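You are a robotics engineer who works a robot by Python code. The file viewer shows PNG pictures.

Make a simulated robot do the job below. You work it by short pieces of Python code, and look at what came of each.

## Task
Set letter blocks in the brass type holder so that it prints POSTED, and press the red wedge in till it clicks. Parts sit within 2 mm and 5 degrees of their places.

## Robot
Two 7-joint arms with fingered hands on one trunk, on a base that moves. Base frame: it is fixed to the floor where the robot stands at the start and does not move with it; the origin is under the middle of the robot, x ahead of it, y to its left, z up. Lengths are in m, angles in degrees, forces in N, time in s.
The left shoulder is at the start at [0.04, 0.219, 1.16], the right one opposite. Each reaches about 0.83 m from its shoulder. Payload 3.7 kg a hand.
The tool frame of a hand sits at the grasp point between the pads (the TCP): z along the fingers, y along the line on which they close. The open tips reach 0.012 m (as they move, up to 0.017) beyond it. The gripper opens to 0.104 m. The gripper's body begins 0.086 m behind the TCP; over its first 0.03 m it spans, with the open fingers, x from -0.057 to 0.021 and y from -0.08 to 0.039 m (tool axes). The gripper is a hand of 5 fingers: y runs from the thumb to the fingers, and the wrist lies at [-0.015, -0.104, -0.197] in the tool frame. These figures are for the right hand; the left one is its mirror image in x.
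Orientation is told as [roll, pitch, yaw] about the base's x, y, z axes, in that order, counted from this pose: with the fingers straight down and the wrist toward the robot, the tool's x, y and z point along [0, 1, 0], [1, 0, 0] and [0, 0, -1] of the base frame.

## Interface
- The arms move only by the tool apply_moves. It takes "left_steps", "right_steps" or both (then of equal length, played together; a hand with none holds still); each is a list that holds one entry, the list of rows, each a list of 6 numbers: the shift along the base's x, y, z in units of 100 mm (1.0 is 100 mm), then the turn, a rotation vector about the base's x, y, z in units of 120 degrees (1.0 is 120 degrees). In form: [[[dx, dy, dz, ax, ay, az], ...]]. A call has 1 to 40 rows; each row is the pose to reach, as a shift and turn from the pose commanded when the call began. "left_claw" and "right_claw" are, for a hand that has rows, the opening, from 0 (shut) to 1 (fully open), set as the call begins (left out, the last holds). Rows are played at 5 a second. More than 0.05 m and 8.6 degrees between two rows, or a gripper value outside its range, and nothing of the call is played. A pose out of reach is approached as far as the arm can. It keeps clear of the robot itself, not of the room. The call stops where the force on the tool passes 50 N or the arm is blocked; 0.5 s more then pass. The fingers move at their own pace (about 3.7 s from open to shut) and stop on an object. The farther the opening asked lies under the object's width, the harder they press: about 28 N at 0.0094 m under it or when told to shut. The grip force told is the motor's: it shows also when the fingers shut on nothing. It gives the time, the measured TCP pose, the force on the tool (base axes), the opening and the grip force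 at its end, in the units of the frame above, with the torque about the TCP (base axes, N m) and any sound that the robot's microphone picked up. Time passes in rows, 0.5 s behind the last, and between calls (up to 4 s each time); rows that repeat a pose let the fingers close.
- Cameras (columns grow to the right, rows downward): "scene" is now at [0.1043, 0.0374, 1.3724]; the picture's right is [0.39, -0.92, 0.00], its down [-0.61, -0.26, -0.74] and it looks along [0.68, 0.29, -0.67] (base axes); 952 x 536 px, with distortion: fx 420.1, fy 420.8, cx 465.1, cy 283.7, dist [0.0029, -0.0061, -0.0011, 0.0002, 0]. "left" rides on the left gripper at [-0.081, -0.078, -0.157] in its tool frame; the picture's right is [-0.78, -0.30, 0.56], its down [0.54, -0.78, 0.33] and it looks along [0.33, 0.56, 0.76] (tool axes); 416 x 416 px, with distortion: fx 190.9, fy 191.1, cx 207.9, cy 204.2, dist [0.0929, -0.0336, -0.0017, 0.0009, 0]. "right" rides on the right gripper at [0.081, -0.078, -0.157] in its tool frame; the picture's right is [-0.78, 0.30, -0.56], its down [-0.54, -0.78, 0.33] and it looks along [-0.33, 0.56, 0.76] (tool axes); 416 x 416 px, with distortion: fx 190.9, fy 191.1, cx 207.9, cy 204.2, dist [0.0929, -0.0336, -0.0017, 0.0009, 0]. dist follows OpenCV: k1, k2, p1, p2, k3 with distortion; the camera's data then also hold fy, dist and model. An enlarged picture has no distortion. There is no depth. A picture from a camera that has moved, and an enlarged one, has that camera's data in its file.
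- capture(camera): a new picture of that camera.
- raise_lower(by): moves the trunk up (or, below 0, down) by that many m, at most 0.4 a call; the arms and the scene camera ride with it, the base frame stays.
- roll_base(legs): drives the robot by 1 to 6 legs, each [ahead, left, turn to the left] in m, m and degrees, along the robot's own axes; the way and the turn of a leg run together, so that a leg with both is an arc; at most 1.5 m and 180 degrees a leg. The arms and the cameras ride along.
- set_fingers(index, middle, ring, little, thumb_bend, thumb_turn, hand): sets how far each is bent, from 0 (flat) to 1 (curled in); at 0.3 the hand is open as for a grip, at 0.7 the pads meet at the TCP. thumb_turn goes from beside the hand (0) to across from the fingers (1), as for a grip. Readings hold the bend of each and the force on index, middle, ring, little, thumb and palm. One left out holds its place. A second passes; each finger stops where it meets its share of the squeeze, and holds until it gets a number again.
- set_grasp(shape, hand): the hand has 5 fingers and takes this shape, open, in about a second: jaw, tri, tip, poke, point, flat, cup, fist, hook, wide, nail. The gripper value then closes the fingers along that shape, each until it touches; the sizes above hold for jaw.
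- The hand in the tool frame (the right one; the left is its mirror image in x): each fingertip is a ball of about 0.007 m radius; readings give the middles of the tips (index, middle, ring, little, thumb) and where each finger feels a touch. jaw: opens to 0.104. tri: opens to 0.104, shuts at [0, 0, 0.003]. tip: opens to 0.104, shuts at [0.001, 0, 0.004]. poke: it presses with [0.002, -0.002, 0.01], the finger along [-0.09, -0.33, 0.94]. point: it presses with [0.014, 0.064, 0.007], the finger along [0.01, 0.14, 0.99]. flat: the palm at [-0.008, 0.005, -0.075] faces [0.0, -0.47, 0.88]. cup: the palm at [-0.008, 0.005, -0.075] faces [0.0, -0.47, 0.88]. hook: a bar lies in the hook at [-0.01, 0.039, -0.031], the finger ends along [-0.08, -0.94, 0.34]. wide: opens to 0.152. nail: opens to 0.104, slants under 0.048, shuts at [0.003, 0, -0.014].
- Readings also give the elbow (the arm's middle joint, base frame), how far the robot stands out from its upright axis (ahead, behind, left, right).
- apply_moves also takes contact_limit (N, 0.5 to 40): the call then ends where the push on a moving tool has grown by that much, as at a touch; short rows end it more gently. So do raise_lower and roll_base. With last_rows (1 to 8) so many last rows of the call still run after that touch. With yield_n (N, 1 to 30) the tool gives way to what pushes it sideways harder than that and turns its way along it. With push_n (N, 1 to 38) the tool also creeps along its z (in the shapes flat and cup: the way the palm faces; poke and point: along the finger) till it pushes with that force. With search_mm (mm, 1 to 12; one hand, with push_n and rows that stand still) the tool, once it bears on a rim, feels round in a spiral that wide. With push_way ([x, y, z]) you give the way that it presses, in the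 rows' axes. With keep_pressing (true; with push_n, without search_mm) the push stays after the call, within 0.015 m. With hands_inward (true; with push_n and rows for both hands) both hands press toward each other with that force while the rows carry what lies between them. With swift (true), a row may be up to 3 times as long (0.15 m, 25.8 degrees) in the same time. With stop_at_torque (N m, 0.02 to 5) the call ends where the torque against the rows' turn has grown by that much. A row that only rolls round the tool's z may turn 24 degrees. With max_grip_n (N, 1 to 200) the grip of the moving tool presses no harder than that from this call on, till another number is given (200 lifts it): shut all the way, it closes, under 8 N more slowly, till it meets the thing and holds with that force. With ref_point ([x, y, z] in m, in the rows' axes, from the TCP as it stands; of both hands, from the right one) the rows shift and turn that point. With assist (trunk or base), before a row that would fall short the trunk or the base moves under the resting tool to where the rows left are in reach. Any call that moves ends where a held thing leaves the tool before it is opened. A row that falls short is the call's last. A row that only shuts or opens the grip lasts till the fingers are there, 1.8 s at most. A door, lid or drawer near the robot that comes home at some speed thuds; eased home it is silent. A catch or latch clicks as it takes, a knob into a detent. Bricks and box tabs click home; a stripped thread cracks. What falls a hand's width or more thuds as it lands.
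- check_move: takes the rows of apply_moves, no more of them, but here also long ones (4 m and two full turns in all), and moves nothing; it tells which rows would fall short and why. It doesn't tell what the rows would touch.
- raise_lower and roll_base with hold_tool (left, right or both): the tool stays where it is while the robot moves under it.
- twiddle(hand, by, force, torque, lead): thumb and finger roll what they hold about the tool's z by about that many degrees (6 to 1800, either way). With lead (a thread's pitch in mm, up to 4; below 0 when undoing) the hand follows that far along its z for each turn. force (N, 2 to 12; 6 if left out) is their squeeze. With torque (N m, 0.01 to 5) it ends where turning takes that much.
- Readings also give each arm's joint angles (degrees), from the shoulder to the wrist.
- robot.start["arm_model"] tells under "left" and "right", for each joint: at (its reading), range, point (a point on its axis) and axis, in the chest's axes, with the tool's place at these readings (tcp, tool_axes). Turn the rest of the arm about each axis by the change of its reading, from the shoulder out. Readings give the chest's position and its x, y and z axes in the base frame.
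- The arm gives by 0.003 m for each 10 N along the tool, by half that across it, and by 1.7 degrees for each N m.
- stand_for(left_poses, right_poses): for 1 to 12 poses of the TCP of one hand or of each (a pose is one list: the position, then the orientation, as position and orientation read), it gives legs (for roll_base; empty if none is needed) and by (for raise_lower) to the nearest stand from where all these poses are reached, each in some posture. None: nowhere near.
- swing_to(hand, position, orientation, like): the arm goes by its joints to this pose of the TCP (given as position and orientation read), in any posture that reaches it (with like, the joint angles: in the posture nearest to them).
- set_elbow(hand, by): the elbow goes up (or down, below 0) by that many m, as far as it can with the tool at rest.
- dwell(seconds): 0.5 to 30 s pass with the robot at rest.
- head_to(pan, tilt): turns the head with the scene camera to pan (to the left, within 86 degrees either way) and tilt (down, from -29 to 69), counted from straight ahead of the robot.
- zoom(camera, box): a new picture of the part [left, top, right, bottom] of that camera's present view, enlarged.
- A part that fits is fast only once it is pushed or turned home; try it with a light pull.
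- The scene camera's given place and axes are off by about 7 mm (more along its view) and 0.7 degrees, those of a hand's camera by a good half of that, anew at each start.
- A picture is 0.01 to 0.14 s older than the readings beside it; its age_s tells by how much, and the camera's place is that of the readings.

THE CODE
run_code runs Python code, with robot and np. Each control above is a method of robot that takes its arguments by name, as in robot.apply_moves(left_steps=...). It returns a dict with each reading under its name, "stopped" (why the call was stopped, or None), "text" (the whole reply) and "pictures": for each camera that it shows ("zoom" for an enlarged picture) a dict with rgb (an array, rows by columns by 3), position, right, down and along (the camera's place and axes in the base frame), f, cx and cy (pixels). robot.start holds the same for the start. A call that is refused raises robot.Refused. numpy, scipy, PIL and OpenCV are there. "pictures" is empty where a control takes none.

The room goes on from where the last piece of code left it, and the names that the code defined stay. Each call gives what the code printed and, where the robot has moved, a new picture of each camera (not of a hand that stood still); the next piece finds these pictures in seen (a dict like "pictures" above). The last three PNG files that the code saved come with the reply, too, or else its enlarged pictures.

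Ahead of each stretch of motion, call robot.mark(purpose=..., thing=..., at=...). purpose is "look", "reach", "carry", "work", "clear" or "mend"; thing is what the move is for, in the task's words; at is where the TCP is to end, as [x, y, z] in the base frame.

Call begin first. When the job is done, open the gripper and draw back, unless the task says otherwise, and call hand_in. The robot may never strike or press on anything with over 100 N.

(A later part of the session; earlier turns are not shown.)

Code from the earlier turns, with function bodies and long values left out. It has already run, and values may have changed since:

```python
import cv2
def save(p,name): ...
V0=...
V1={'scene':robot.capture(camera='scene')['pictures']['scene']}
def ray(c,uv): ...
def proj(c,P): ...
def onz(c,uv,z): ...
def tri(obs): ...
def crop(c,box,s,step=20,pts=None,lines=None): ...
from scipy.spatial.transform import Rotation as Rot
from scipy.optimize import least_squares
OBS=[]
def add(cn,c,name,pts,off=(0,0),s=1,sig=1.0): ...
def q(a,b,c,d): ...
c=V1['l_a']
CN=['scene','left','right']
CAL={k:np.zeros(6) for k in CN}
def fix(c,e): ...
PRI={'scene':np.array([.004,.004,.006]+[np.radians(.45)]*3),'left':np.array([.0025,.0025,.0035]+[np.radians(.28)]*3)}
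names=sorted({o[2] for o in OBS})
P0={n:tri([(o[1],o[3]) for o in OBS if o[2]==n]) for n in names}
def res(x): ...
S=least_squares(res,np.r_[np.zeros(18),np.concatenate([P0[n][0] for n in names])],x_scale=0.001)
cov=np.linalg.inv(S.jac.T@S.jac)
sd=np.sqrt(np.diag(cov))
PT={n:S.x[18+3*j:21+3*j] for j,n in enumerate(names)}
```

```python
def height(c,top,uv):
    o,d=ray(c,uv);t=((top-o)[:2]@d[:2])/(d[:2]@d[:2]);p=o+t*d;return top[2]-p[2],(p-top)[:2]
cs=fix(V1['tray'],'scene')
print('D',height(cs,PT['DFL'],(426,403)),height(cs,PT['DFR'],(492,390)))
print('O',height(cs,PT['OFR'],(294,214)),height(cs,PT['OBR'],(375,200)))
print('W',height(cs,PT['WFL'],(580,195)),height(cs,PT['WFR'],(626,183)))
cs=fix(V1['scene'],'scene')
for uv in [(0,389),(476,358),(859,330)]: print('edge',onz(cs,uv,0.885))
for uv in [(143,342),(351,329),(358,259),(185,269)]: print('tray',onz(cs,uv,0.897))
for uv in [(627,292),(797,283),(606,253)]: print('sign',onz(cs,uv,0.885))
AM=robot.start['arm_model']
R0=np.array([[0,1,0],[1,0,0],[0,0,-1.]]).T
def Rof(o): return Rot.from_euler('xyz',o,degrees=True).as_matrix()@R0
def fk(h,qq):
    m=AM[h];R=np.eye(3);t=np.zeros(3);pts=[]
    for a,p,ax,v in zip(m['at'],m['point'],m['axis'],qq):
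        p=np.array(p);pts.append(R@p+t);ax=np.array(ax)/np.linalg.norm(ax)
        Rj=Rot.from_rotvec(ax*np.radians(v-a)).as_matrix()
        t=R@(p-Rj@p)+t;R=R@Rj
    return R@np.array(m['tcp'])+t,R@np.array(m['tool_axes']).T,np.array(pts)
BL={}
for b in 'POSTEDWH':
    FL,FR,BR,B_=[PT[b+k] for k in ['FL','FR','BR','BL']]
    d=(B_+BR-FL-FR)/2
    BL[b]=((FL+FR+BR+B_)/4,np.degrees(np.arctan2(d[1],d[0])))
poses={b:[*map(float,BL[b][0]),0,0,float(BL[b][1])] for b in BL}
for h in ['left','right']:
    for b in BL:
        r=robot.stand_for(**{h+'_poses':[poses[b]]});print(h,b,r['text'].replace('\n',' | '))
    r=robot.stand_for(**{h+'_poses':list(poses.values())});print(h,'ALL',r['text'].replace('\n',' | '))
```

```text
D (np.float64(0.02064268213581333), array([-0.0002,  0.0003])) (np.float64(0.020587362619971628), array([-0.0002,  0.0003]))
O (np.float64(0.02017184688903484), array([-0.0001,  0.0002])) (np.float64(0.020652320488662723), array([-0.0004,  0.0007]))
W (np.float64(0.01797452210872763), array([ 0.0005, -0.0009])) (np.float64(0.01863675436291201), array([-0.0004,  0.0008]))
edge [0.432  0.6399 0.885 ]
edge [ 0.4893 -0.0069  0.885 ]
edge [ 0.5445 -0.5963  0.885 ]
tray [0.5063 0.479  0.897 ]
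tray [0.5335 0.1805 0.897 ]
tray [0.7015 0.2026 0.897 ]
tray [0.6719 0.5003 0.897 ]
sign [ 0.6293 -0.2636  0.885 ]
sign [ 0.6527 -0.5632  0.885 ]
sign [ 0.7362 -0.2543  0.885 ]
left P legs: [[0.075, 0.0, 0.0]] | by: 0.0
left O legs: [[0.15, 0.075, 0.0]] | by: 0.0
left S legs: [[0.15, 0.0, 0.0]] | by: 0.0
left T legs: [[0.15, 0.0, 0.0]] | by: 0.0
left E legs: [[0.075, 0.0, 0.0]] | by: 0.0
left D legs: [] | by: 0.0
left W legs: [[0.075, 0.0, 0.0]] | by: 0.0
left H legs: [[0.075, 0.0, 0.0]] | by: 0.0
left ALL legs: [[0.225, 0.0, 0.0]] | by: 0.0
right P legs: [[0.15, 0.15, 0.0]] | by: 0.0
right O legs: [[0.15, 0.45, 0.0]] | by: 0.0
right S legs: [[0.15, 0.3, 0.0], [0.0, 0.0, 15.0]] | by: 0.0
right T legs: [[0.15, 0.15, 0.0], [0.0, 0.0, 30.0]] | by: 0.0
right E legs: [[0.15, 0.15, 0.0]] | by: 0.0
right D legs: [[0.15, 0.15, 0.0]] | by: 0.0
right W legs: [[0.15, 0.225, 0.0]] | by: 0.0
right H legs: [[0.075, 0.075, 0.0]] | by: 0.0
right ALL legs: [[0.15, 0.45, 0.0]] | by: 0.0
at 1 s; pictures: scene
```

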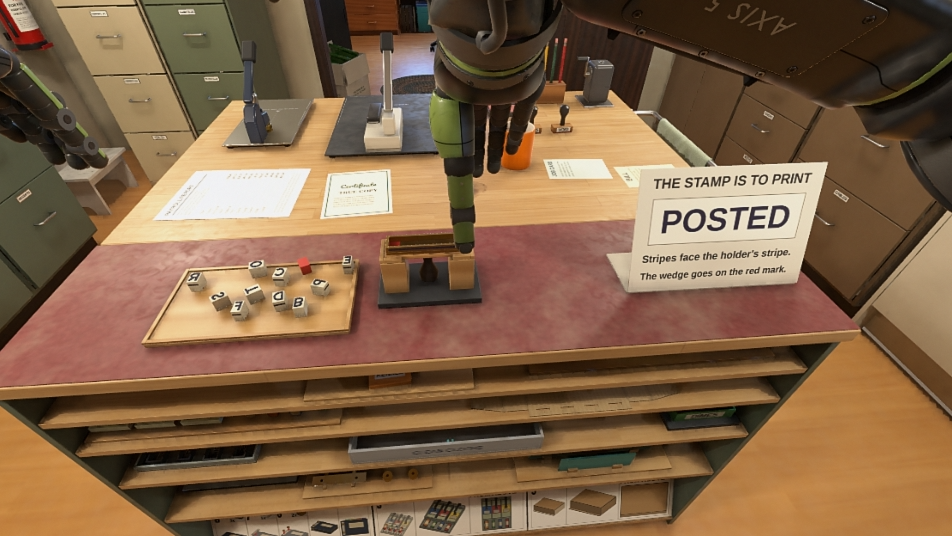

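```python
cr=fix(V0['right'],'right');cl=fix(V0['left'],'left')
for z in (0.2,0.3,0.4):
    print(z,[onz(cr,uv,z)[:2] for uv in [(5,327),(30,318),(56,317),(78,324),(93,345),(97,375)]],[onz(cl,uv,z)[:2] for uv in [(410,286),(388,302),(386,335),(395,370)]])
def rows_between(p0,Ra,ways):
    # ways: list of (pos, yaw) -> long rows for check_move
    out=[]
    for p,y in ways:
        out.append([*((np.array(p)-p0)/0.1),0,0,y/120])
    return [[[float(v) for v in r] for r in out]]
st=robot.start
for h,shifts in (('left',[(0.1,0,0),(0.13,0,0),(0.13,0.08,0),(0.16,0.0,0),(0.13,0.0,0.05)]),('right',[(0.12,0.3,0),(0.12,0.42,0)])):
  for sh in shifts:
    sh=np.array(sh);p0=np.array(st[h+'_position'])
    for b in 'POSE':
        p,y=BL[b];p=p-sh;H=np.array([0.648,0.02,0.99])-sh
        r=robot.check_move(**{h+'_steps':rows_between(p0,None,[(H+[0,0,.04],6),((p+H)/2+[0,0,.08],y/2),(p+[0,0,.05],y),(p,y),(p+[0,0,.05],y),((p+H)/2+[0,0,.08],y/2),(H+[0,0,.04],6),(H,6)])})
        print(h,sh,b,r['text'].replace('\n',' | ')[:330])
```

```text
left hand would fall short: row 1, 2, 3, 4, 6, 7, 8 (row 1: joint 1, 2 at its end (1 is at the shoulder); short by 0.088 m and 2.0 degrees; the last pose is in reach with the trunk moved by 0.05 m; with assist the robot looks for a place from which the rows are in reach) | left fingertips at the last pose, as now bent (base fram
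left [0.13 0.   0.  ] O left hand would fall short: row 1, 2, 7, 8 (row 1: joint 1, 2 at its end (1 is at the shoulder); short by 0.088 m and 2.0 degrees; the last pose is in reach with the trunk moved by 0.05 m; with assist the robot looks for a place from which the rows are in reach) | left fingertips at the last pose, as now bent (base frame): [[0.5
left [0.13 0.   0.  ] S left hand would fall short: row 1, 2, 7, 8 (row 1: joint 1, 2 at its end (1 is at the shoulder); short by 0.088 m and 2.0 degrees; the last pose is in reach with the trunk moved by 0.05 m; with assist the robot looks for a place from which the rows are in reach) | left fingertips at the last pose, as now bent (base frame): [[0.5
left [0.13 0.   0.  ] E left hand would fall short: row 1, 2, 7, 8 (row 1: joint 1, 2 at its end (1 is at the shoulder); short by 0.088 m and 2.0 degrees; the last pose is in reach with the trunk moved by 0.05 m; with assist the robot looks for a place from which the rows are in reach) | left fingertips at the last pose, as now bent (base frame): [[0.5
left [0.13 0.08 0.  ] P left hand would fall short: row 1, 2, 3, 4, 5, 6, 7, 8 (row 1: joint 1, 2 at its end (1 is at the shoulder); short by 0.168 m and 2.0 degrees; the last pose is in reach with the trunk moved by 0.05 m; with assist the robot looks for a place from which the rows are in reach) | left fingertips at the last pose, as now bent (base f
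left [0.13 0.08 0.  ] O left hand would fall short: row 1, 2, 7, 8 (row 1: joint 1, 2 at its end (1 is at the shoulder); short by 0.168 m and 2.0 degrees; the last pose is in reach with the trunk moved by 0.05 m; with assist the robot looks for a place from which the rows are in reach) | left fingertips at the last pose, as now bent (base frame): [[0.5
left [0.13 0.08 0.  ] S left hand would fall short: row 1, 2, 3, 4, 6, 7, 8 (row 1: joint 1, 2 at its end (1 is at the shoulder); short by 0.168 m and 2.0 degrees; the last pose is in reach with the trunk moved by 0.05 m; with assist the robot looks for a place from which the rows are in reach) | left fingertips at the last pose, as now bent (base fram
left [0.13 0.08 0.  ] E left hand would fall short: row 1, 2, 3, 4, 5, 6, 7, 8 (row 1: joint 1, 2 at its end (1 is at the shoulder); short by 0.168 m and 2.0 degrees; the last pose is in reach with the trunk moved by 0.05 m; with assist the robot looks for a place from which the rows are in reach) | left fingertips at the last pose, as now bent (base f
left [0.16 0.   0.  ] P left hand would fall short: row 1, 2, 3, 6, 7, 8 (row 1: joint 1, 2 at its end (1 is at the shoulder); short by 0.079 m and 2.0 degrees; the last pose is in reach with the trunk moved by -0.25 m; with assist the robot looks for a place from which the rows are in reach) | left fingertips at the last pose, as now bent (base frame)
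left [0.16 0.   0.  ] O left hand would fall short: row 1, 2, 7, 8 (row 1: joint 1, 2 at its end (1 is at the shoulder); short by 0.079 m and 2.0 degrees; the last pose is in reach with the trunk moved by -0.25 m; with assist the robot looks for a place from which the rows are in reach) | left fingertips at the last pose, as now bent (base frame): [[0.
left [0.16 0.   0.  ] S left hand would fall short: row 1, 2, 7, 8 (row 1: joint 1, 2 at its end (1 is at the shoulder); short by 0.079 m and 2.0 degrees; the last pose is in reach with the trunk moved by -0.25 m; with assist the robot looks for a place from which the rows are in reach) | left fingertips at the last pose, as now bent (base frame): [[0.
left [0.16 0.   0.  ] E left hand would fall short: row 1, 2, 7, 8 (row 1: joint 1, 2 at its end (1 is at the shoulder); short by 0.079 m and 2.0 degrees; the last pose is in reach with the trunk moved by -0.25 m; with assist the robot looks for a place from which the rows are in reach) | left fingertips at the last pose, as now bent (base frame): [[0.
left [0.13 0.   0.05] P left hand would fall short: row 1, 2, 3, 4, 5, 6, 7, 8 (row 1: joint 1, 2 at its end (1 is at the shoulder); short by 0.095 m and 1.0 degrees; another posture of the arm reaches the last pose; with assist the robot looks for a place from which the rows are in reach) | left fingertips at the last pose, as now bent (base frame): [
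left [0.13 0.   0.05] O left hand would fall short: row 1, 2, 4, 7, 8 (row 1: joint 1, 2 at its end (1 is at the shoulder); short by 0.095 m and 1.0 degrees; another posture of the arm reaches the last pose; with assist the robot looks for a place from which the rows are in reach) | left fingertips at the last pose, as now bent (base frame): [[0.575, 0
left [0.13 0.   0.05] S left hand would fall short: row 1, 2, 6, 7, 8 (row 1: joint 1, 2 at its end (1 is at the shoulder); short by 0.095 m and 1.0 degrees; another posture of the arm reaches the last pose; with assist the robot looks for a place from which the rows are in reach) | left fingertips at the last pose, as now bent (base frame): [[0.575, 0
left [0.13 0.   0.05] E left hand would fall short: row 1, 2, 7, 8 (row 1: joint 1, 2 at its end (1 is at the shoulder); short by 0.095 m and 1.0 degrees; another posture of the arm reaches the last pose; with assist the robot looks for a place from which the rows are in reach) | left fingertips at the last pose, as now bent (base frame): [[0.575, 0.01
right [0.12 0.3  0.  ] P right hand would fall short: row 3, 4, 5, 6 (row 3: joint 7 at its end (1 is at the shoulder); short by 0.093 m and 26.0 degrees; another posture of the arm reaches the last pose; with assist the robot looks for a place from which the rows are in reach) | right fingertips at the last pose, as now bent (base frame): [[0.583, -0.2
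right [0.12 0.3  0.  ] O every row is in reach | right fingertips at the last pose, as now bent (base frame): [[0.583, -0.269, 0.987], [0.586, -0.286, 0.986], [0.588, -0.303, 0.99], [0.587, -0.318, 1.009], [0.468, -0.288, 0.988]]
right [0.12 0.3  0.  ] S right hand would fall short: row 2, 3, 4, 5, 6, 7 (row 2: joint 7 at its end (1 is at the shoulder); short by 0.064 m and 20.0 degrees; another posture of the arm reaches the last pose; with assist the robot looks for a place from which the rows are in reach) | right fingertips at the last pose, as now bent (base frame): [[0.583
right [0.12 0.3  0.  ] E every row is in reach | right fingertips at the last pose, as now bent (base frame): [[0.583, -0.269, 0.987], [0.586, -0.286, 0.986], [0.588, -0.303, 0.99], [0.587, -0.318, 1.009], [0.468, -0.288, 0.988]]
right [0.12 0.42 0.  ] P right hand would fall short: row 2, 3, 4, 5, 6, 7 (row 2: joint 7 at its end (1 is at the shoulder); short by 0.056 m and 16.0 degrees; another posture of the arm reaches the last pose; with assist the robot looks for a place from which the rows are in reach) | right fingertips at the last pose, as now bent (base frame): [[0.583
right [0.12 0.42 0.  ] O every row is in reach | right fingertips at the last pose, as now bent (base frame): [[0.583, -0.389, 0.987], [0.586, -0.406, 0.986], [0.588, -0.423, 0.99], [0.587, -0.438, 1.009], [0.468, -0.408, 0.988]]
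right [0.12 0.42 0.  ] S right hand would fall short: row 2, 3, 4, 5, 6, 7 (row 2: joint 7 at its end (1 is at the shoulder); short by 0.145 m and 47.0 degrees; another posture of the arm reaches the last pose; with assist the robot looks for a place from which the rows are in reach) | right fingertips at the last pose, as now bent (base frame): [[0.583
right [0.12 0.42 0.  ] E every row is in reach | right fingertips at the last pose, as now bent (base frame): [[0.583, -0.389, 0.987], [0.586, -0.406, 0.986], [0.588, -0.423, 0.99], [0.587, -0.438, 1.009], [0.468, -0.408, 0.988]]
at 1 s; pictures: scene
```

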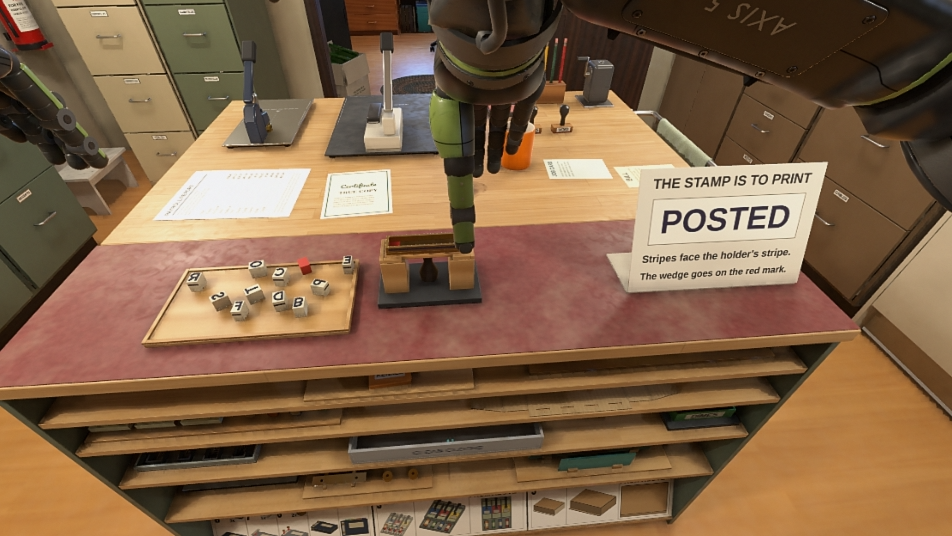

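```python
for z in (0.2,0.3,0.4):
    print(z,np.array([onz(cr,uv,z)[:2] for uv in [(5,327),(30,318),(56,317),(78,324),(93,345),(97,375)]]).round(2).tolist(),np.array([onz(cl,uv,z)[:2] for uv in [(410,286),(388,302),(386,335),(395,370)]]).round(2).tolist())
def rod(ax,a):
    K=np.array([[0,-ax[2],ax[1]],[ax[2],0,-ax[0]],[-ax[1],ax[0],0]]);return np.eye(3)+np.sin(a)*K+(1-np.cos(a))*K@K
MD={h:dict(at=np.array(AM[h]['at']),p=np.array(AM[h]['point']),ax=np.array(AM[h]['axis'])/np.linalg.norm(AM[h]['axis'],axis=1)[:,None],rg=np.array(AM[h]['range']),tcp=np.array(AM[h]['tcp']),T=np.array(AM[h]['tool_axes']).T) for h in AM}
def fkj(h,qq):
    m=MD[h];R=np.eye(3);t=np.zeros(3);P=[];A=[]
    for i in range(7):
        p=m['p'][i];P.append(R@p+t);A.append(R@m['ax'][i]);Rj=rod(m['ax'][i],np.radians(qq[i]-m['at'][i]));t=R@(p-Rj@p)+t;R=R@Rj
    tcp=R@m['tcp']+t;P=np.array(P);A=np.array(A)
    J=np.vstack([np.cross(A,tcp-P).T,A.T*0.2])
    return tcp,R@m['T'],P,J
def ik(h,p,R,q0,it=60):
    qq=np.array(q0,float);rg=MD[h]['rg']
    for k in range(it):
        t,Rt,P,J=fkj(h,qq)
        e=np.r_[p-t,0.2*Rot.from_matrix(R@Rt.T).as_rotvec()]
        Ji=J.T@np.linalg.inv(J@J.T+1e-4*np.eye(6))
        g=(np.exp(-(qq-rg[:,0])/15)-np.exp(-(rg[:,1]-qq)/15))*0.3*(k<it-8)
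        d=np.degrees(Ji@e+(np.eye(7)-Ji@J)@g);d*=min(1,15/max(abs(d).max(),1e-9))
        qq=np.clip(qq+d,rg[:,0],rg[:,1])
    return qq,np.linalg.norm(e),np.minimum(qq-rg[:,0],rg[:,1]-qq).min(),P
def tochest(p,yaw,stand,tilt=(0,0)):
    x,y,hd,dz=stand;Rb=rod([0,0,1],np.radians(hd))
    return Rb.T@(np.array(p)-[x,y,1.1592+dz]),Rb.T@Rof([*tilt,yaw])
def track(h,q0,a,b,stand,n=8):
    qq=q0;w=0;mm=999
    for s in np.linspace(0,1,n+1)[1:]:
        qq,e,m,P=ik(h,*tochest(a[0]*(1-s)+b[0]*s,a[1]*(1-s)+b[1]*s,stand),qq,25);w=max(w,e);mm=min(mm,m)
    return qq,w,mm,P
Hh=(np.array([0.648,0.02,0.99]),6)
for h,stands in (('left',[(0.1,0,0,0),(0.12,0,5,0),(0.12,0,5,0.07),(0.12,0.05,-15,0.05),(0.12,0.1,-25,0.05),(0.18,0,5,0.05)]),('right',[(0.11,0.3,5,0),(0.11,0.3,20,0.05)])):
  for stand in stands:
    q0=np.array(st[h+'_joint angles']);Rb=rod([0,0,1],np.radians(stand[2]))
    s0=(Rb@np.array(st[h+'_position'])+[stand[0],stand[1],stand[3]],stand[2])
    qh,w,m,P=track(h,q0,s0,Hh,stand);print(h,stand,'H',qh.round(),round(w,3),round(m))
    for b in 'POSTE':
        qq,w,m,P=track(h,qh,Hh,BL[b],stand);print('   ',b,qq.round(),round(w,3),round(m),P[3].round(2))
```

```text
0.2 [[0.2, 0.17], [0.24, 0.12], [0.27, 0.04], [0.27, -0.05], [0.21, -0.15], [0.13, -0.22]] [[0.26, 0.06], [0.23, 0.16], [0.14, 0.23], [0.03, 0.28]]
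0.3 [[0.21, 0.16], [0.25, 0.12], [0.27, 0.05], [0.27, -0.04], [0.23, -0.13], [0.15, -0.19]] [[0.26, 0.07], [0.24, 0.16], [0.15, 0.23], [0.05, 0.27]]
0.4 [[0.22, 0.16], [0.26, 0.11], [0.28, 0.05], [0.28, -0.02], [0.24, -0.11], [0.17, -0.17]] [[0.27, 0.09], [0.24, 0.17], [0.16, 0.23], [0.08, 0.27]]
left (0.1, 0, 0, 0) H [-66. 147.  69.  98.  69. -71.  92.] 0.139 0
    P [-66. 147.  50.  95.  81. -86. 138.] 0.123 0 [0.29 0.38 0.1 ]
    O [-66. 135.  38.  54. 164. -63. -91.] 0.072 0 [0.26 0.43 0.08]
    S [-66. 147.  33.  73. 110. -92. 155.] 0.114 0 [0.29 0.38 0.1 ]
    T [-66. 147.  39.  71. 110. -95. 158.] 0.122 0 [0.29 0.38 0.1 ]
    E [-63. 146.  41.  97.  66. -43.  85.] 0.115 0 [0.29 0.39 0.11]
left (0.12, 0, 5, 0) H [-66. 147.  71. 100.  68. -71.  94.] 0.174 0
    P [-66. 147.  54.  96.  80. -88. 139.] 0.159 0 [0.29 0.38 0.1 ]
    O [-66. 139.  40.  55. 164. -62. -91.] 0.109 0 [0.27 0.41 0.09]
    S [-66. 147.  39.  73. 108. -94. 156.] 0.149 0 [0.29 0.38 0.1 ]
    T [-66. 147.  44.  73. 107. -96. 160.] 0.157 0 [0.29 0.38 0.1 ]
    E [-66. 147.  48.  98.  64. -45.  83.] 0.151 0 [0.29 0.38 0.1 ]
left (0.12, 0, 5, 0.07) H [-66. 147.  63. 102.  61. -66. 103.] 0.205 0
    P [-66. 147.  47.  95.  77. -79. 145.] 0.192 0 [0.29 0.38 0.1 ]
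    O [-66. 139.  39.  56. 164. -56. -96.] 0.154 0 [0.27 0.42 0.09]
    S [-66. 147.  33.  72. 110. -84. 158.] 0.182 0 [0.29 0.38 0.1 ]
    T [-66. 147.  38.  72. 109. -86. 161.] 0.189 0 [0.29 0.38 0.1 ]
    E [-66. 147.  40.  96.  53. -39.  97.] 0.185 0 [0.29 0.38 0.1 ]
left (0.12, 0.05, -15, 0.05) H [-66. 147.  60. 107.  64. -73. 109.] 0.068 0
    P [-65. 145.  35. 109.  82. -80. 157.] 0.055 0 [0.29 0.39 0.1 ]
    O [-51. 119.   6.  80.  -5.  43.  81.] 0.005 0 [0.17 0.49 0.08]
    S [-56. 138.  11.  94. 115. -76. 169.] 0.047 0 [0.25 0.43 0.12]
    T [-60. 143.  17.  92. 117. -78. 171.] 0.054 0 [0.27 0.4  0.12]
    E [-59. 135.  27. 113.  47. -48. 111.] 0.043 0 [0.25 0.43 0.1 ]
left (0.12, 0.1, -25, 0.05) H [-66. 147.  58. 108.  66. -76. 115.] 0.036 0
    P [-62. 140.  31. 114.  85. -81. 165.] 0.024 0 [0.27 0.41 0.11]
    O [ 16.  95. -40.  93. 132. -45. -67.] 0.0 2 [0.05 0.53 0.02]
    S [-47. 140.  -5. 103. 123. -66. 172.] 0.017 0 [0.23 0.42 0.15]
    T [-52. 146.   1. 100. 127. -67. 172.] 0.023 0 [0.26 0.4  0.15]
    E [-55. 129.  23. 119.  45. -55. 118.] 0.012 0 [0.22 0.46 0.1 ]
left (0.18, 0, 5, 0.05) H [-66. 147.  67. 113.  61. -73. 108.] 0.166 0
    P [-66. 147.  48. 109.  76. -84. 152.] 0.152 0 [0.29 0.38 0.1 ]
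    O [-66. 131.  34.  72. 164. -50. -95.] 0.1 0 [0.24 0.45 0.07]
    S [-66. 147.  30.  89. 107. -83. 166.] 0.143 0 [0.29 0.38 0.1 ]
    T [-66. 147.  37.  88. 107. -87. 170.] 0.15 0 [0.29 0.38 0.1 ]
    E [-66. 147.  39. 110.  47. -46. 104.] 0.143 0 [0.29 0.38 0.1 ]
right (0.11, 0.3, 5, 0) H [  98.   69.  -95.  108. -111.   63. -137.] 0.0 27
    P [  75.   41.  -77.   94.  -89.   58. -172.] 0.101 0 [ 0.28 -0.42 -0.06]
    O [  93.  -17. -112.   41.  -98.  102.  -50.] 0.0 6 [ 0.34 -0.11  0.01]
    S [  78.  -12.  -59.   25.  -88.   94. -172.] 0.351 0 [ 0.34 -0.14 -0.05]
    T [  76.   -4.  -57.   35.  -88.   97. -172.] 0.342 0 [ 0.35 -0.18 -0.06]
    E [  90.   38.  -99.  101. -127.   66. -109.] 0.0 35 [ 0.3 -0.4 -0. ]
right (0.11, 0.3, 20, 0.05) H [  86.   95.  -90.  119. -118.   58. -133.] 0.0 12
    P [  81.   64.  -96.  107.  -89.   41. -172.] 0.083 0 [ 0.19 -0.5  -0.03]
    O [  94.    5. -119.   65.  -94.   98.  -33.] 0.0 17 [ 0.36 -0.23  0.01]
    S [  63.   18.  -56.   64.  -89.   89. -172.] 0.287 0 [ 0.32 -0.3  -0.13]
    T [  60.   24.  -52.   68.  -89.   92. -172.] 0.292 0 [ 0.3  -0.33 -0.14]
    E [  76.   60.  -91.  113. -138.   68. -103.] 0.0 24 [ 0.21 -0.49 -0.04]
at 1 s; pictures: none, as the robot has not moved
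```

```python
rng=np.random.default_rng(0)
def branches(h,pose,stand,n=25):
    out=[]
    for i in range(n):
        rg=MD[h]['rg'];qq,e,m,P=ik(h,*tochest(pose[0],pose[1],stand),rng.uniform(rg[:,0],rg[:,1]),120)
        if e<1e-3 and not any(abs(qq-o).max()<35 for o in out): out.append(qq)
    return out
for h,stands in (('left',[(0.14,0,5,0),(0.15,-0.05,5,0.05),(0.15,0.0,-10,0.05)]),('right',[(0.13,0.3,5,0.05)])):
  for stand in stands:
    for qh in branches(h,Hh,stand):
        rr={b:track(h,qh,Hh,BL[b],stand) for b in 'POSTE'}
        print(h,stand,qh.round(),{b:(round(v[1],3),round(v[2])) for b,v in rr.items()}.__repr__().replace('np.float64',''))
        if max(v[1] for v in rr.values())<0.03:
            for b,v in rr.items(): print('      ',b,v[0].round(),v[3][3].round(2))
```

```text
left (0.14, 0, 5, 0) [ 106.   13. -104.   98. -114.   76.  -89.] {'P': ((0.0), 22), 'O': ((0.291), 0), 'S': ((0.0), 12), 'T': ((0.0), 13), 'E': ((0.0), 37)}
left (0.14, 0, 5, 0) [  43.  -22.  -24.   98.  161.  112. -159.] {'P': ((0.0), 0), 'O': ((0.669), 0), 'S': ((0.007), 0), 'T': ((0.02), 0), 'E': ((0.047), 0)}
left (0.14, 0, 5, 0) [102.  14. -99.  98.  64. -80.  89.] {'P': ((0.0), 20), 'O': ((0.0), 38), 'S': ((0.0), 11), 'T': ((0.0), 8), 'E': ((0.0), 37)}
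       P [ 104.   28. -118.  100.   75.  -95.  140.] [0.32 0.35 0.06]
       O [ 76.  51. -74.  61. 114. -76. -70.] [ 0.25  0.45 -0.05]
       S [ 106.   38. -126.   80.   96. -102.  161.] [0.29 0.4  0.06]
       T [ 106.   30. -128.   78.  101. -101.  164.] [0.31 0.36 0.07]
       E [ 87.  43. -94. 103.  51. -69.  70.] [ 0.28  0.42 -0.01]
left (0.15, -0.05, 5, 0.05) [ 94.  23. -99. 106.  54. -79.  90.] {'P': ((0.0), 20), 'O': ((0.0), 35), 'S': ((0.0), 15), 'T': ((0.0), 11), 'E': ((0.0), 37)}
       P [  94.   38. -114.  102.   63.  -95.  137.] [0.3  0.4  0.01]
       O [ 70.  50. -71.  51. 115. -77. -82.] [ 0.24  0.45 -0.07]
       S [  96.   44. -120.   76.   86. -100.  157.] [0.28 0.43 0.02]
       T [  97.   38. -121.   76.   90. -100.  161.] [0.3  0.4  0.02]
       E [ 76.  50. -90. 102.  46. -63.  66.] [ 0.25  0.45 -0.05]
left (0.15, -0.05, 5, 0.05) [  99.   22. -105.  106. -123.   75.  -88.] {'P': ((0.0), 23), 'O': ((0.378), 0), 'S': ((0.0), 15), 'T': ((0.0), 15), 'E': ((0.0), 31)}
left (0.15, 0.0, -10, 0.05) [ 103.   31. -109.  114. -122.   81.  -76.] {'P': ((0.0), 18), 'O': ((0.279), 0), 'S': ((0.0), 11), 'T': ((0.0), 13), 'E': ((0.0), 25)}
left (0.15, 0.0, -10, 0.05) [  31.  -12.  -16.  114.  156.  113. -161.] {'P': ((0.0), 2), 'O': ((0.641), 0), 'S': ((0.0), 1), 'T': ((0.0), 1), 'E': ((0.059), 0)}
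left (0.15, 0.0, -10, 0.05) [  32.   -8.  -19.  114.  -20. -115.   24.] {'P': ((0.0), 2), 'O': ((0.0), 2), 'S': ((0.0), 2), 'T': ((0.0), 2), 'E': ((0.0), 2)}
       P [  22.  -15.   12.  114.  -58. -108.   44.] [ 0.17  0.14 -0.28]
       O [ 30.  70. -28.  77. 107. -74. -68.] [ 0.11  0.51 -0.09]
       S [ 52. -16.  58.  95. -90. -99.  70.] [ 0.29  0.15 -0.18]
       T [  49.  -19.   51.   94.  -89. -104.   74.] [ 0.28  0.13 -0.19]
       E [ 34.  56. -40. 116.  33. -82.  60.] [ 0.16  0.47 -0.14]
left (0.15, 0.0, -10, 0.05) [ 100.   32. -106.  114.   56.  -83.  103.] {'P': ((0.0), 15), 'O': ((0.0), 23), 'S': ((0.0), 2), 'T': ((0.008), 0), 'E': ((0.0), 25)}
       P [  96.   51. -117.  114.   64. -100.  149.] [0.25 0.45 0.01]
       O [ 64.  78. -76.  77. 124. -62. -74.] [ 0.12  0.52 -0.03]
       S [  97.   66. -118.   95.   85. -105.  170.] [0.18 0.5  0.01]
       T [ 100.   58. -122.   94.   90. -103.  172.] [0.22 0.48 0.02]
       E [ 75.  66. -92. 116.  41. -69.  79.] [ 0.18  0.5  -0.04]
right (0.13, 0.3, 5, 0.05) [  31.   14.   14.  113. -164.  110.  172.] {'P': ((0.0), 1), 'O': ((0.648), 0), 'S': ((0.0), 3), 'T': ((0.0), 3), 'E': ((0.112), 0)}
right (0.13, 0.3, 5, 0.05) [  87.   72.  -91.  113. -119.   60. -132.] {'P': ((0.096), 0), 'O': ((0.0), 7), 'S': ((0.335), 0), 'T': ((0.332), 0), 'E': ((0.0), 29)}
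right (0.13, 0.3, 5, 0.05) [-43. 122.  25. 113.  66. -36.  63.] {'P': ((0.044), 0), 'O': ((0.341), 0), 'S': ((0.248), 0), 'T': ((0.211), 0), 'E': ((0.064), 0)}
right (0.13, 0.3, 5, 0.05) [ -43.  123.   24.  113. -114.   36. -116.] {'P': ((0.191), 0), 'O': ((0.341), 0), 'S': ((0.435), 0), 'T': ((0.418), 0), 'E': ((0.064), 0)}
right (0.13, 0.3, 5, 0.05) [ 62.  70. -61. 113.  58. -67.  43.] {'P': ((0.0), 30), 'O': ((0.0), 8), 'S': ((0.0), 30), 'T': ((0.0), 31), 'E': ((0.0), 31)}
       P [ 65.  42. -74.  98.  84. -56. -19.] [ 0.27 -0.42 -0.1 ]
       O [  87.  -15. -110.   46.   76. -101.  136.] [ 0.34 -0.12 -0.02]
       S [ 75.   7. -82.  61. 110. -78. -78.] [ 0.35 -0.24 -0.08]
       T [ 74.  14. -81.  64. 110. -79. -79.] [ 0.34 -0.28 -0.08]
       E [ 71.  39. -83. 103.  41. -72.  68.] [ 0.28 -0.41 -0.08]
right (0.13, 0.3, 5, 0.05) [125. -18. 138. 113. 115.  48.  74.] {'P': ((0.085), 0), 'O': ((0.662), 0), 'S': ((0.192), 0), 'T': ((0.131), 0), 'E': ((0.19), 0)}
right (0.13, 0.3, 5, 0.05) [ 125.  -19.  138.  113.  -64.  -48. -106.] {'P': ((0.085), 0), 'O': ((0.454), 0), 'S': ((0.192), 0), 'T': ((0.131), 0), 'E': ((0.19), 0)}
right (0.13, 0.3, 5, 0.05) [ 37.  59. -26. 113.  51. -81.  33.] {'P': ((0.0), 30), 'O': ((0.0), 8), 'S': ((0.0), 30), 'T': ((0.0), 31), 'E': ((0.0), 31)}
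       P [ 59.  41. -66.  98.  80. -61. -20.] [ 0.26 -0.41 -0.12]
       O [  87.  -15. -110.   46.   76. -101.  136.] [ 0.34 -0.12 -0.02]
       S [ 74.   7. -80.  61. 108. -79. -78.] [ 0.34 -0.24 -0.08]
       T [ 73.  14. -79.  64. 109. -80. -79.] [ 0.34 -0.28 -0.09]
       E [ 66.  39. -77. 103.  39. -75.  65.] [ 0.28 -0.4  -0.1 ]
at 1 s; pictures: none, as the robot has not moved
```

```python
for stand in [(0.12,0,0,0),(0.14,0,0,0),(0.12,0,5,0),(0.14,0,5,0),(0.14,0,10,0),(0.14,-0.03,8,0),(0.14,-0.05,5,0)]:
    qh,e,m,P=ik('left',*tochest(*Hh,stand),[102,14,-99,98,64,-80,89])
    rr={b:track('left',qh,Hh,BL[b],stand) for b in 'POSTE'}
    r2={b:track('left',qh,Hh,(BL[b][0]+[0,0,.06],BL[b][1]),stand) for b in 'POST'}
    print(stand,qh.round(),round(m),{b:(float(round(v[1],3)),round(v[2])) for b,v in rr.items()},{b:(float(round(v[1],3)),round(v[2])) for b,v in r2.items()})
```

```text
(0.12, 0, 0, 0) [ 103.   19. -101.   98.   64.  -79.   89.] 36 {'P': (0.0, 19), 'O': (0.0, 39), 'S': (0.0, 11), 'T': (0.0, 8), 'E': (0.0, 37)} {'P': (0.0, 18), 'O': (0.0, 34), 'S': (0.0, 8), 'T': (0.0, 9)}
(0.14, 0, 0, 0) [ 105.   20. -102.  103.   65.  -80.   93.] 35 {'P': (0.0, 19), 'O': (0.0, 34), 'S': (0.0, 8), 'T': (0.0, 5), 'E': (0.0, 35)} {'P': (0.0, 18), 'O': (0.0, 34), 'S': (0.0, 8), 'T': (0.0, 8)}
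(0.12, 0, 5, 0) [102.  13. -99.  93.  64. -78.  86.] 36 {'P': (0.0, 21), 'O': (0.0, 37), 'S': (0.0, 13), 'T': (0.0, 12), 'E': (0.0, 38)} {'P': (0.0, 20), 'O': (0.0, 32), 'S': (0.0, 9), 'T': (0.0, 10)}
(0.14, 0, 5, 0) [ 103.   14. -101.   98.   64.  -79.   90.] 36 {'P': (0.0, 20), 'O': (0.0, 38), 'S': (0.0, 11), 'T': (0.0, 8), 'E': (0.0, 37)} {'P': (0.0, 20), 'O': (0.0, 34), 'S': (0.0, 10), 'T': (0.0, 11)}
(0.14, 0, 10, 0) [102.   8. -99.  93.  64. -78.  86.] 31 {'P': (0.0, 21), 'O': (0.0, 37), 'S': (0.0, 13), 'T': (0.0, 12), 'E': (0.0, 35)} {'P': (0.0, 21), 'O': (0.0, 33), 'S': (0.0, 10), 'T': (0.0, 11)}
(0.14, -0.03, 8, 0) [ 102.   15. -100.   98.   64.  -77.   86.] 38 {'P': (0.0, 21), 'O': (0.0, 35), 'S': (0.0, 13), 'T': (0.0, 13), 'E': (0.0, 39)} {'P': (0.0, 20), 'O': (0.0, 30), 'S': (0.0, 10), 'T': (0.0, 10)}
(0.14, -0.05, 5, 0) [ 103.   22. -100.  103.   63.  -78.   87.] 37 {'P': (0.0, 20), 'O': (0.0, 33), 'S': (0.0, 12), 'T': (0.0, 13), 'E': (0.0, 38)} {'P': (0.0, 19), 'O': (0.0, 29), 'S': (0.0, 9), 'T': (0.0, 9)}
at 1 s; pictures: none, as the robot has not moved
```

```python
def brief(r,h='left'):
    print('t',r['clock'],'stopped',r['stopped'])
    for k in ['position','orientation','contact_force','torque','width','grip_force','finger forces','fingertips','joint angles']:
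        print(' ',k,r.get(h+'_'+k))
    for k in r:
        if k not in st and k not in ('pictures',): print(' *',k,r[k])
robot.mark(purpose='reach',thing='letter blocks in the tray',at=[0.467,0.348,1.215])
r=robot.roll_base(legs=[[0.12,0,5]]);print(r['text'])
robot.mark(purpose='look',thing='letter blocks and type holder',at=r['left_position'])
r=robot.head_to(pan=20,tilt=47)
print(r['robot x, y, heading'],r['left_position'],r['right_position'],r['head pan, tilt'])
```

```text
clock: 3.2
left_position: [0.4646, 0.3557, 1.2167]
left_orientation: [-0.1, 0.1, 5.1]
left_contact_force: [-0.6, 0.4, 0.0]
left_torque: [0.02, -0.03, -0.03]
left_width: 0.1035
left_grip_force: 0.1
left_shape: jaw
left_bend: [0.3, 0.3, 0.3, 0.3, 0.3, 0.97]
left_finger forces: [0.1, 0.0, 0.0, 0.0, 0.0, 0.0]
left_fingertips: [[-0.006, 0.0579, 0.003], [0.0105, 0.0584, 0.003], [0.0283, 0.0598, 0.0004], [0.0425, 0.0572, -0.0185], [-0.0004, -0.0596, 0.0016]]
left_joint angles: [3.5, 117.5, 33.6, 115.2, 109.5, -77.9, 38.7]
left_elbow: [0.1219, 0.5026, 1.3179]
right_position: [0.5439, 0.0529, 1.1823]
right_orientation: [-0.1, 0.2, 5.0]
right_contact_force: [-0.1, 0.1, 0.9]
right_torque: [0.0, -0.04, 0.0]
right_width: 0.1038
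right_grip_force: 0.1
right_shape: jaw
right_bend: [0.3, 0.3, 0.3, 0.3, 0.3, 0.97]
right_finger forces: [0.0, 0.1, 0.0, 0.0, 0.1, 0.0]
right_fingertips: [[0.0057, 0.0581, 0.0032], [-0.0109, 0.0595, 0.0039], [-0.0282, 0.0593, 0.0006], [-0.0429, 0.0576, -0.0193], [0.0002, -0.0584, 0.0025]]
right_joint angles: [114.2, 15.7, -73.7, 102.0, -99.7, 104.8, -96.8]
right_elbow: [0.4616, -0.2504, 1.2936]
trunk travel left (down, up): [-0.397, 0.075]
robot x, y, heading: [0.1195, 0.0053, 5.1]
stands out: [0.503, 0.346, 0.576, 0.346]
chest position: [0.1217, 0.0075, 1.1593]
chest axes: [[0.9962, 0.0871, -0.0019], [-0.0871, 0.9962, -0.0015], [0.0017, 0.0017, 1.0]]
head pan, tilt: [-0.1, 41.8]
[0.1194, 0.0053, 5.1] [0.4641, 0.3556, 1.2168] [0.5435, 0.0529, 1.1826] [20.0, 46.9]
at 4 s; pictures: scene, right, left
```

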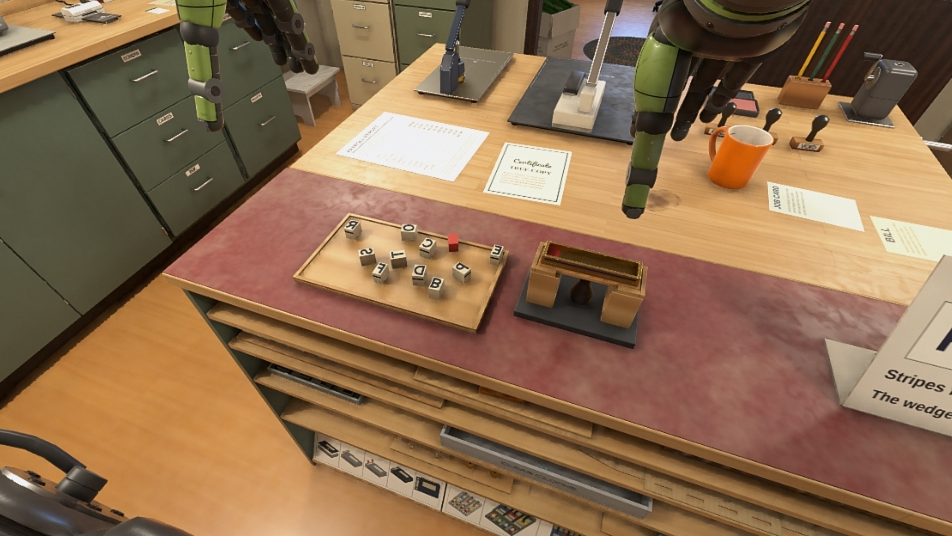

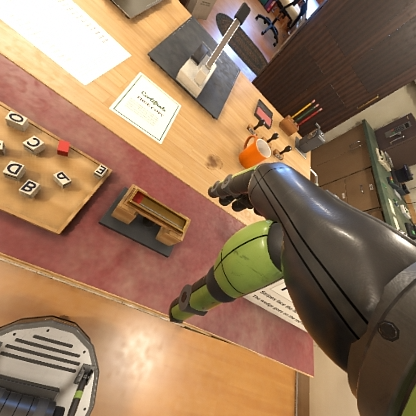

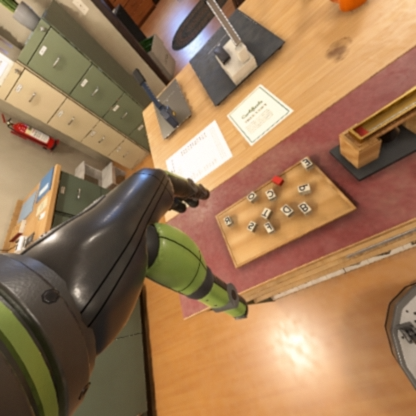

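```python
def zoomat(cam,P,half=None,full=None):
    c=full or robot.capture(camera=cam)['pictures'][cam]
    u,v=proj(fix(c,cam),P)[0];Hh_,W_=c['rgb'].shape[:2]
    hx,hy=(79,45) if cam=='scene' else (35,35)
    if half: hx,hy=half,half*hy/hx
    u=np.clip(u,hx,W_-hx);v=np.clip(v,hy,Hh_-hy)
    z=robot.zoom(camera=cam,box=[int(u-hx),int(v-hy),int(u+hx),int(v+hy)])['pictures']['zoom'];z['cam']=cam
    return z
V2={}
V2['s_t']=zoomat('scene',[0.63,0.30,0.91]);V2['s_h']=zoomat('scene',BL['H'][0])
V2['r_a']=zoomat('right',[0.65,0.245,0.91]);V2['r_b']=zoomat('right',[0.625,0.33,0.91]);V2['r_h']=zoomat('right',BL['H'][0],38)
V2['l_a']=zoomat('left',[0.64,0.26,0.91]);V2['l_b']=zoomat('left',[0.62,0.35,0.91]);V2['l_h']=zoomat('left',BL['H'][0],38)
def toplines(c,bs):
    L=[]
    for b in bs:
        p=proj(c,[PT[b+k] for k in ['FL','FR','BR','BL']]);L+=[(p[i],p[(i+1)%4]) for i in range(4)]
    return L
def ov(z,s=1): 
    h,w=z['rgb'].shape[:2];return crop(z,(0,0,w,h),s,0,lines=toplines(fix(z,z['cam']),'POSTEDWH'))
save(np.vstack([ov(V2['s_t']),ov(V2['s_h'])]),'a.png')
save(np.vstack([np.hstack([ov(V2[k]) for k in ('r_a','r_b','r_h')]),np.hstack([ov(V2[k]) for k in ('l_a','l_b','l_h')])]),'b.png')
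save(crop(V2['s_h'],(140,100,840,450),2.4,50),'c.png')
```

```text
at 4 s; pictures: a.png, b.png, c.png
```

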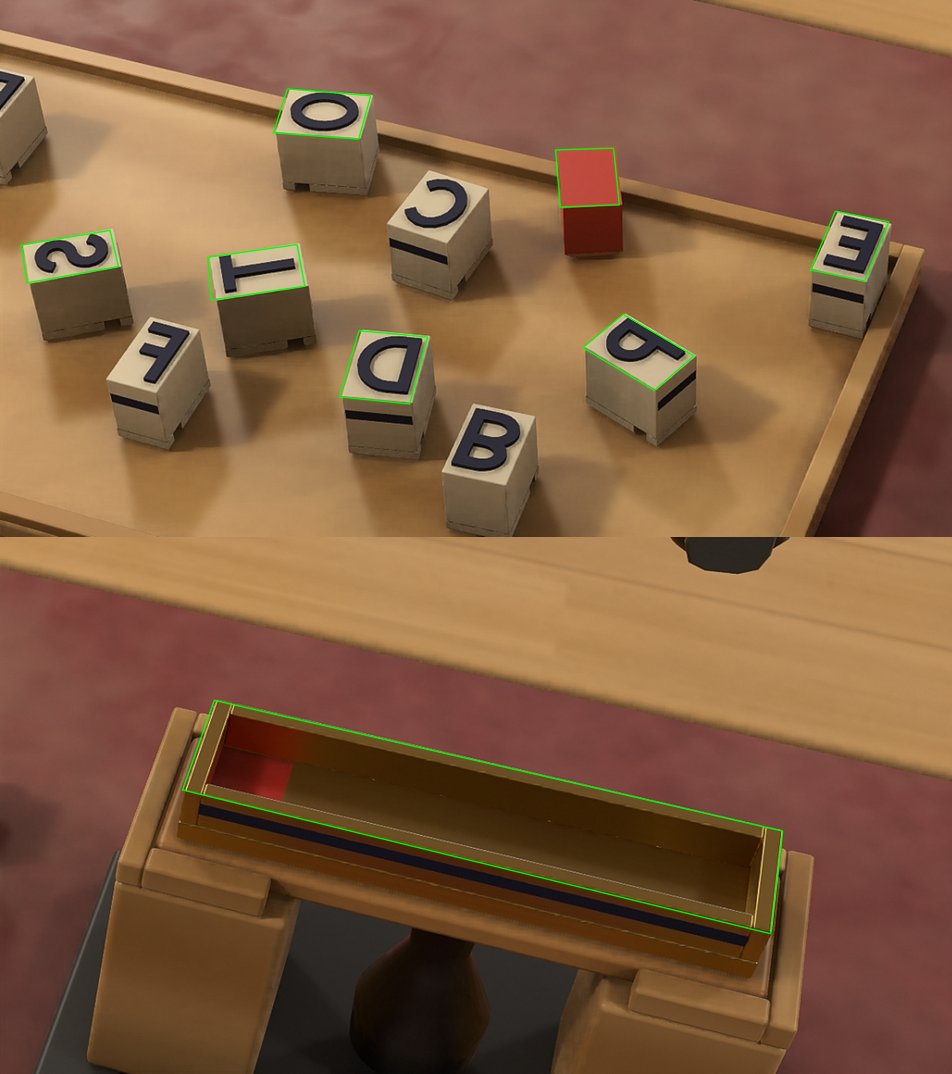

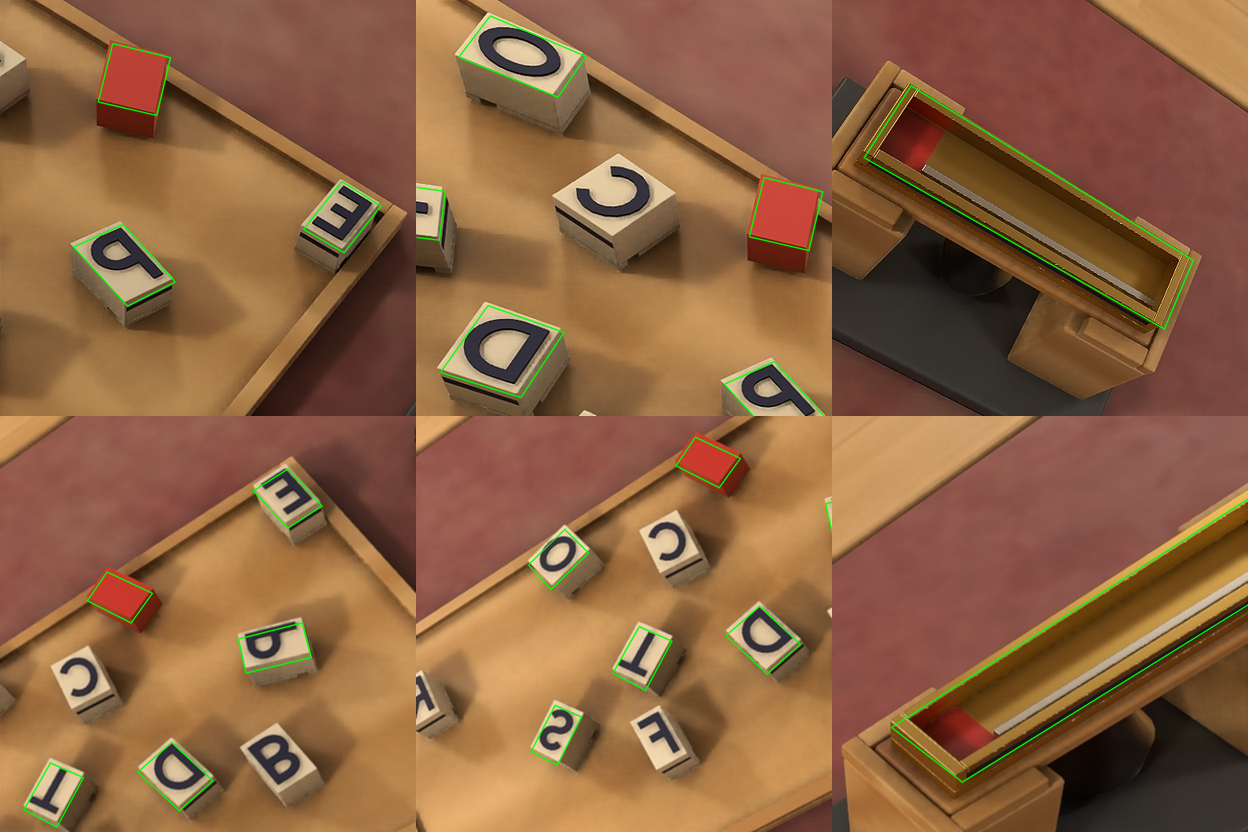

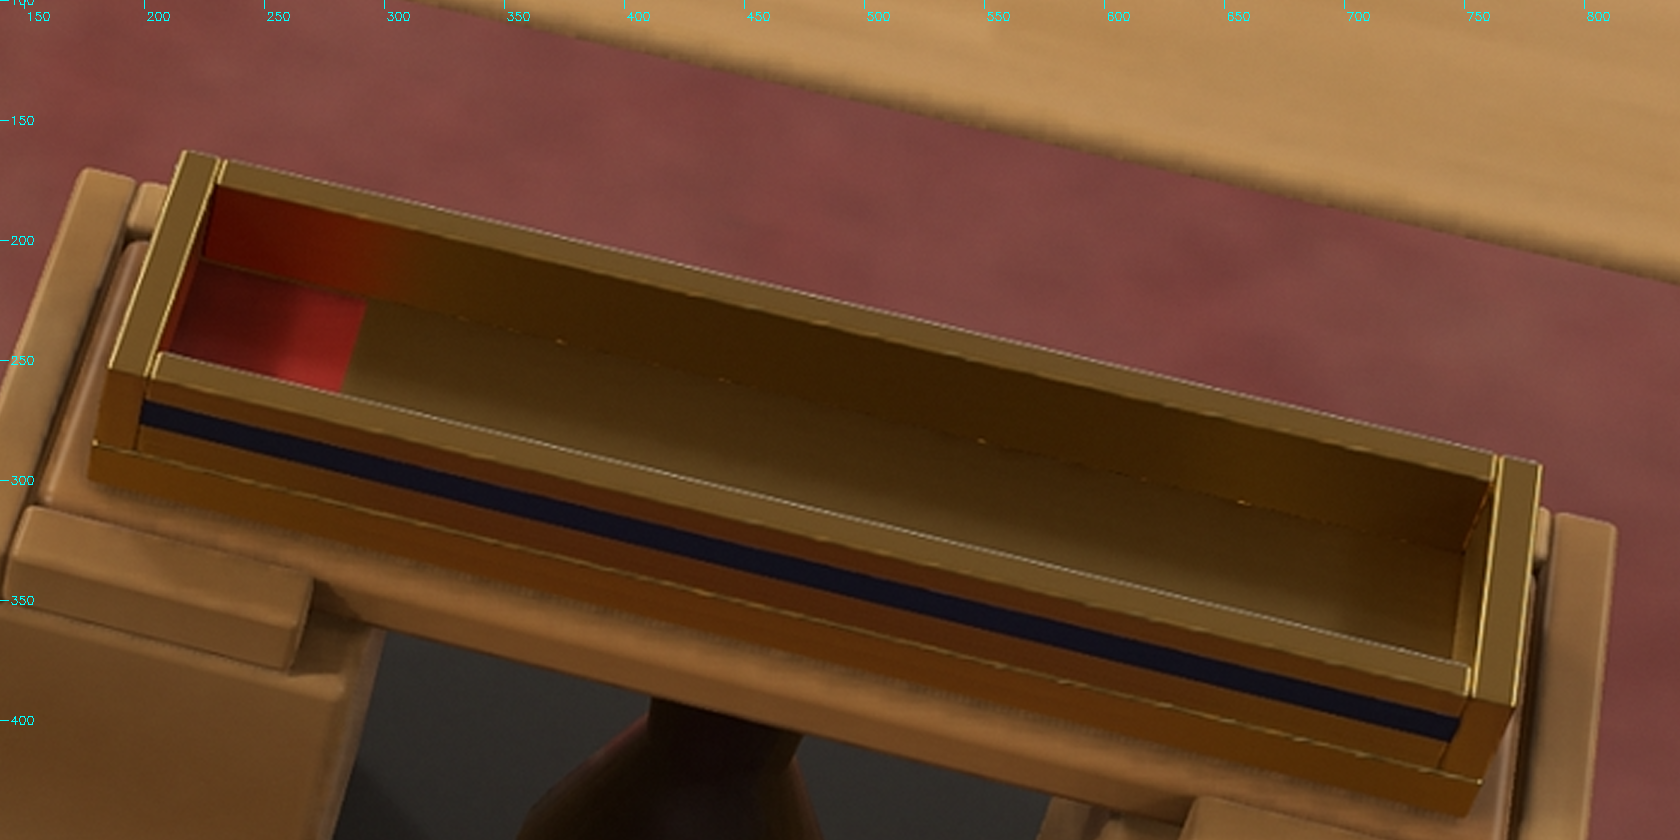

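```python
STAND=(0.1194,0.0053,5.1,0)
cur=r
camR=np.array([[-0.78,0.30,-0.56],[-0.54,-0.78,0.33],[-0.33,0.56,0.76]]).T;camp=np.array([0.081,-0.078,-0.157])
C=np.array([0.667,-0.169,1.20]);out=[]
tg=np.array([[0.649,0.005,0.98],[0.637,0.135,1.02]])
for yaw in range(0,91,10):
  for roll in range(-20,41,10):
    for pitch in range(-40,31,10):
        R=Rof([roll,pitch,yaw]);p=C-R@camp
        X=(tg-C)@(R@camR);uv=X[:,:2]/X[:,2:]*195+[208,204]
        if (X[:,2]<0).any() or uv.min()<35 or uv[:,0].max()>175 or uv[:,1].max()>300: continue
        qq,e,m,P=ik('right',*tochest(p,yaw,STAND,(roll,pitch)),cur['right_joint angles'],50)
        th=p+R@[0,-0.06,0.01];ix=p+R@[0,0.06,0.01]
        if e<1e-3 and m>8: out.append((m,[roll,pitch,yaw],p.round(3),th.round(2),ix.round(2),uv.round().tolist(),qq.round()))
for o in sorted(out,key=lambda o:abs(o[1][0])+abs(o[1][1]))[:16]: print(round(o[0]),*o[1:])
cs=fix(V1['scene'],'scene');c0=fix(V0['scene'],'scene');c2=fix(seen['scene'],'scene')
print('sign top-left',tri([(cs,(641,170)),(c0,(878,230)),(c2,(944,255))]))
```

```text
9 [40, 10, 30] [ 0.688 -0.112  1.017] [ 0.63 -0.14  1.02] [ 0.73 -0.08  1.  ] [[129.0, 208.0], [61.0, 145.0]] [  71.   41.  -53.   73.  -79.   77. -163.]
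14 [40, 20, 30] [ 0.66  -0.128  1.011] [ 0.61 -0.15  1.02] [ 0.7  -0.1   0.98] [[136.0, 179.0], [59.0, 116.0]] [  76.   44.  -62.   74.  -74.   81. -158.]
18 [40, 30, 30] [ 0.631 -0.145  1.012] [ 0.58 -0.17  1.04] [ 0.67 -0.12  0.98] [[140.0, 148.0], [53.0, 83.0]] [  82.   46.  -72.   74.  -68.   86. -154.]
sign top-left (array([ 0.7018, -0.2578,  1.0698]), [0.5239364786918221, 0.6478016062257053, 0.15741439449389663])
at 4 s; pictures: none, as the robot has not moved
```

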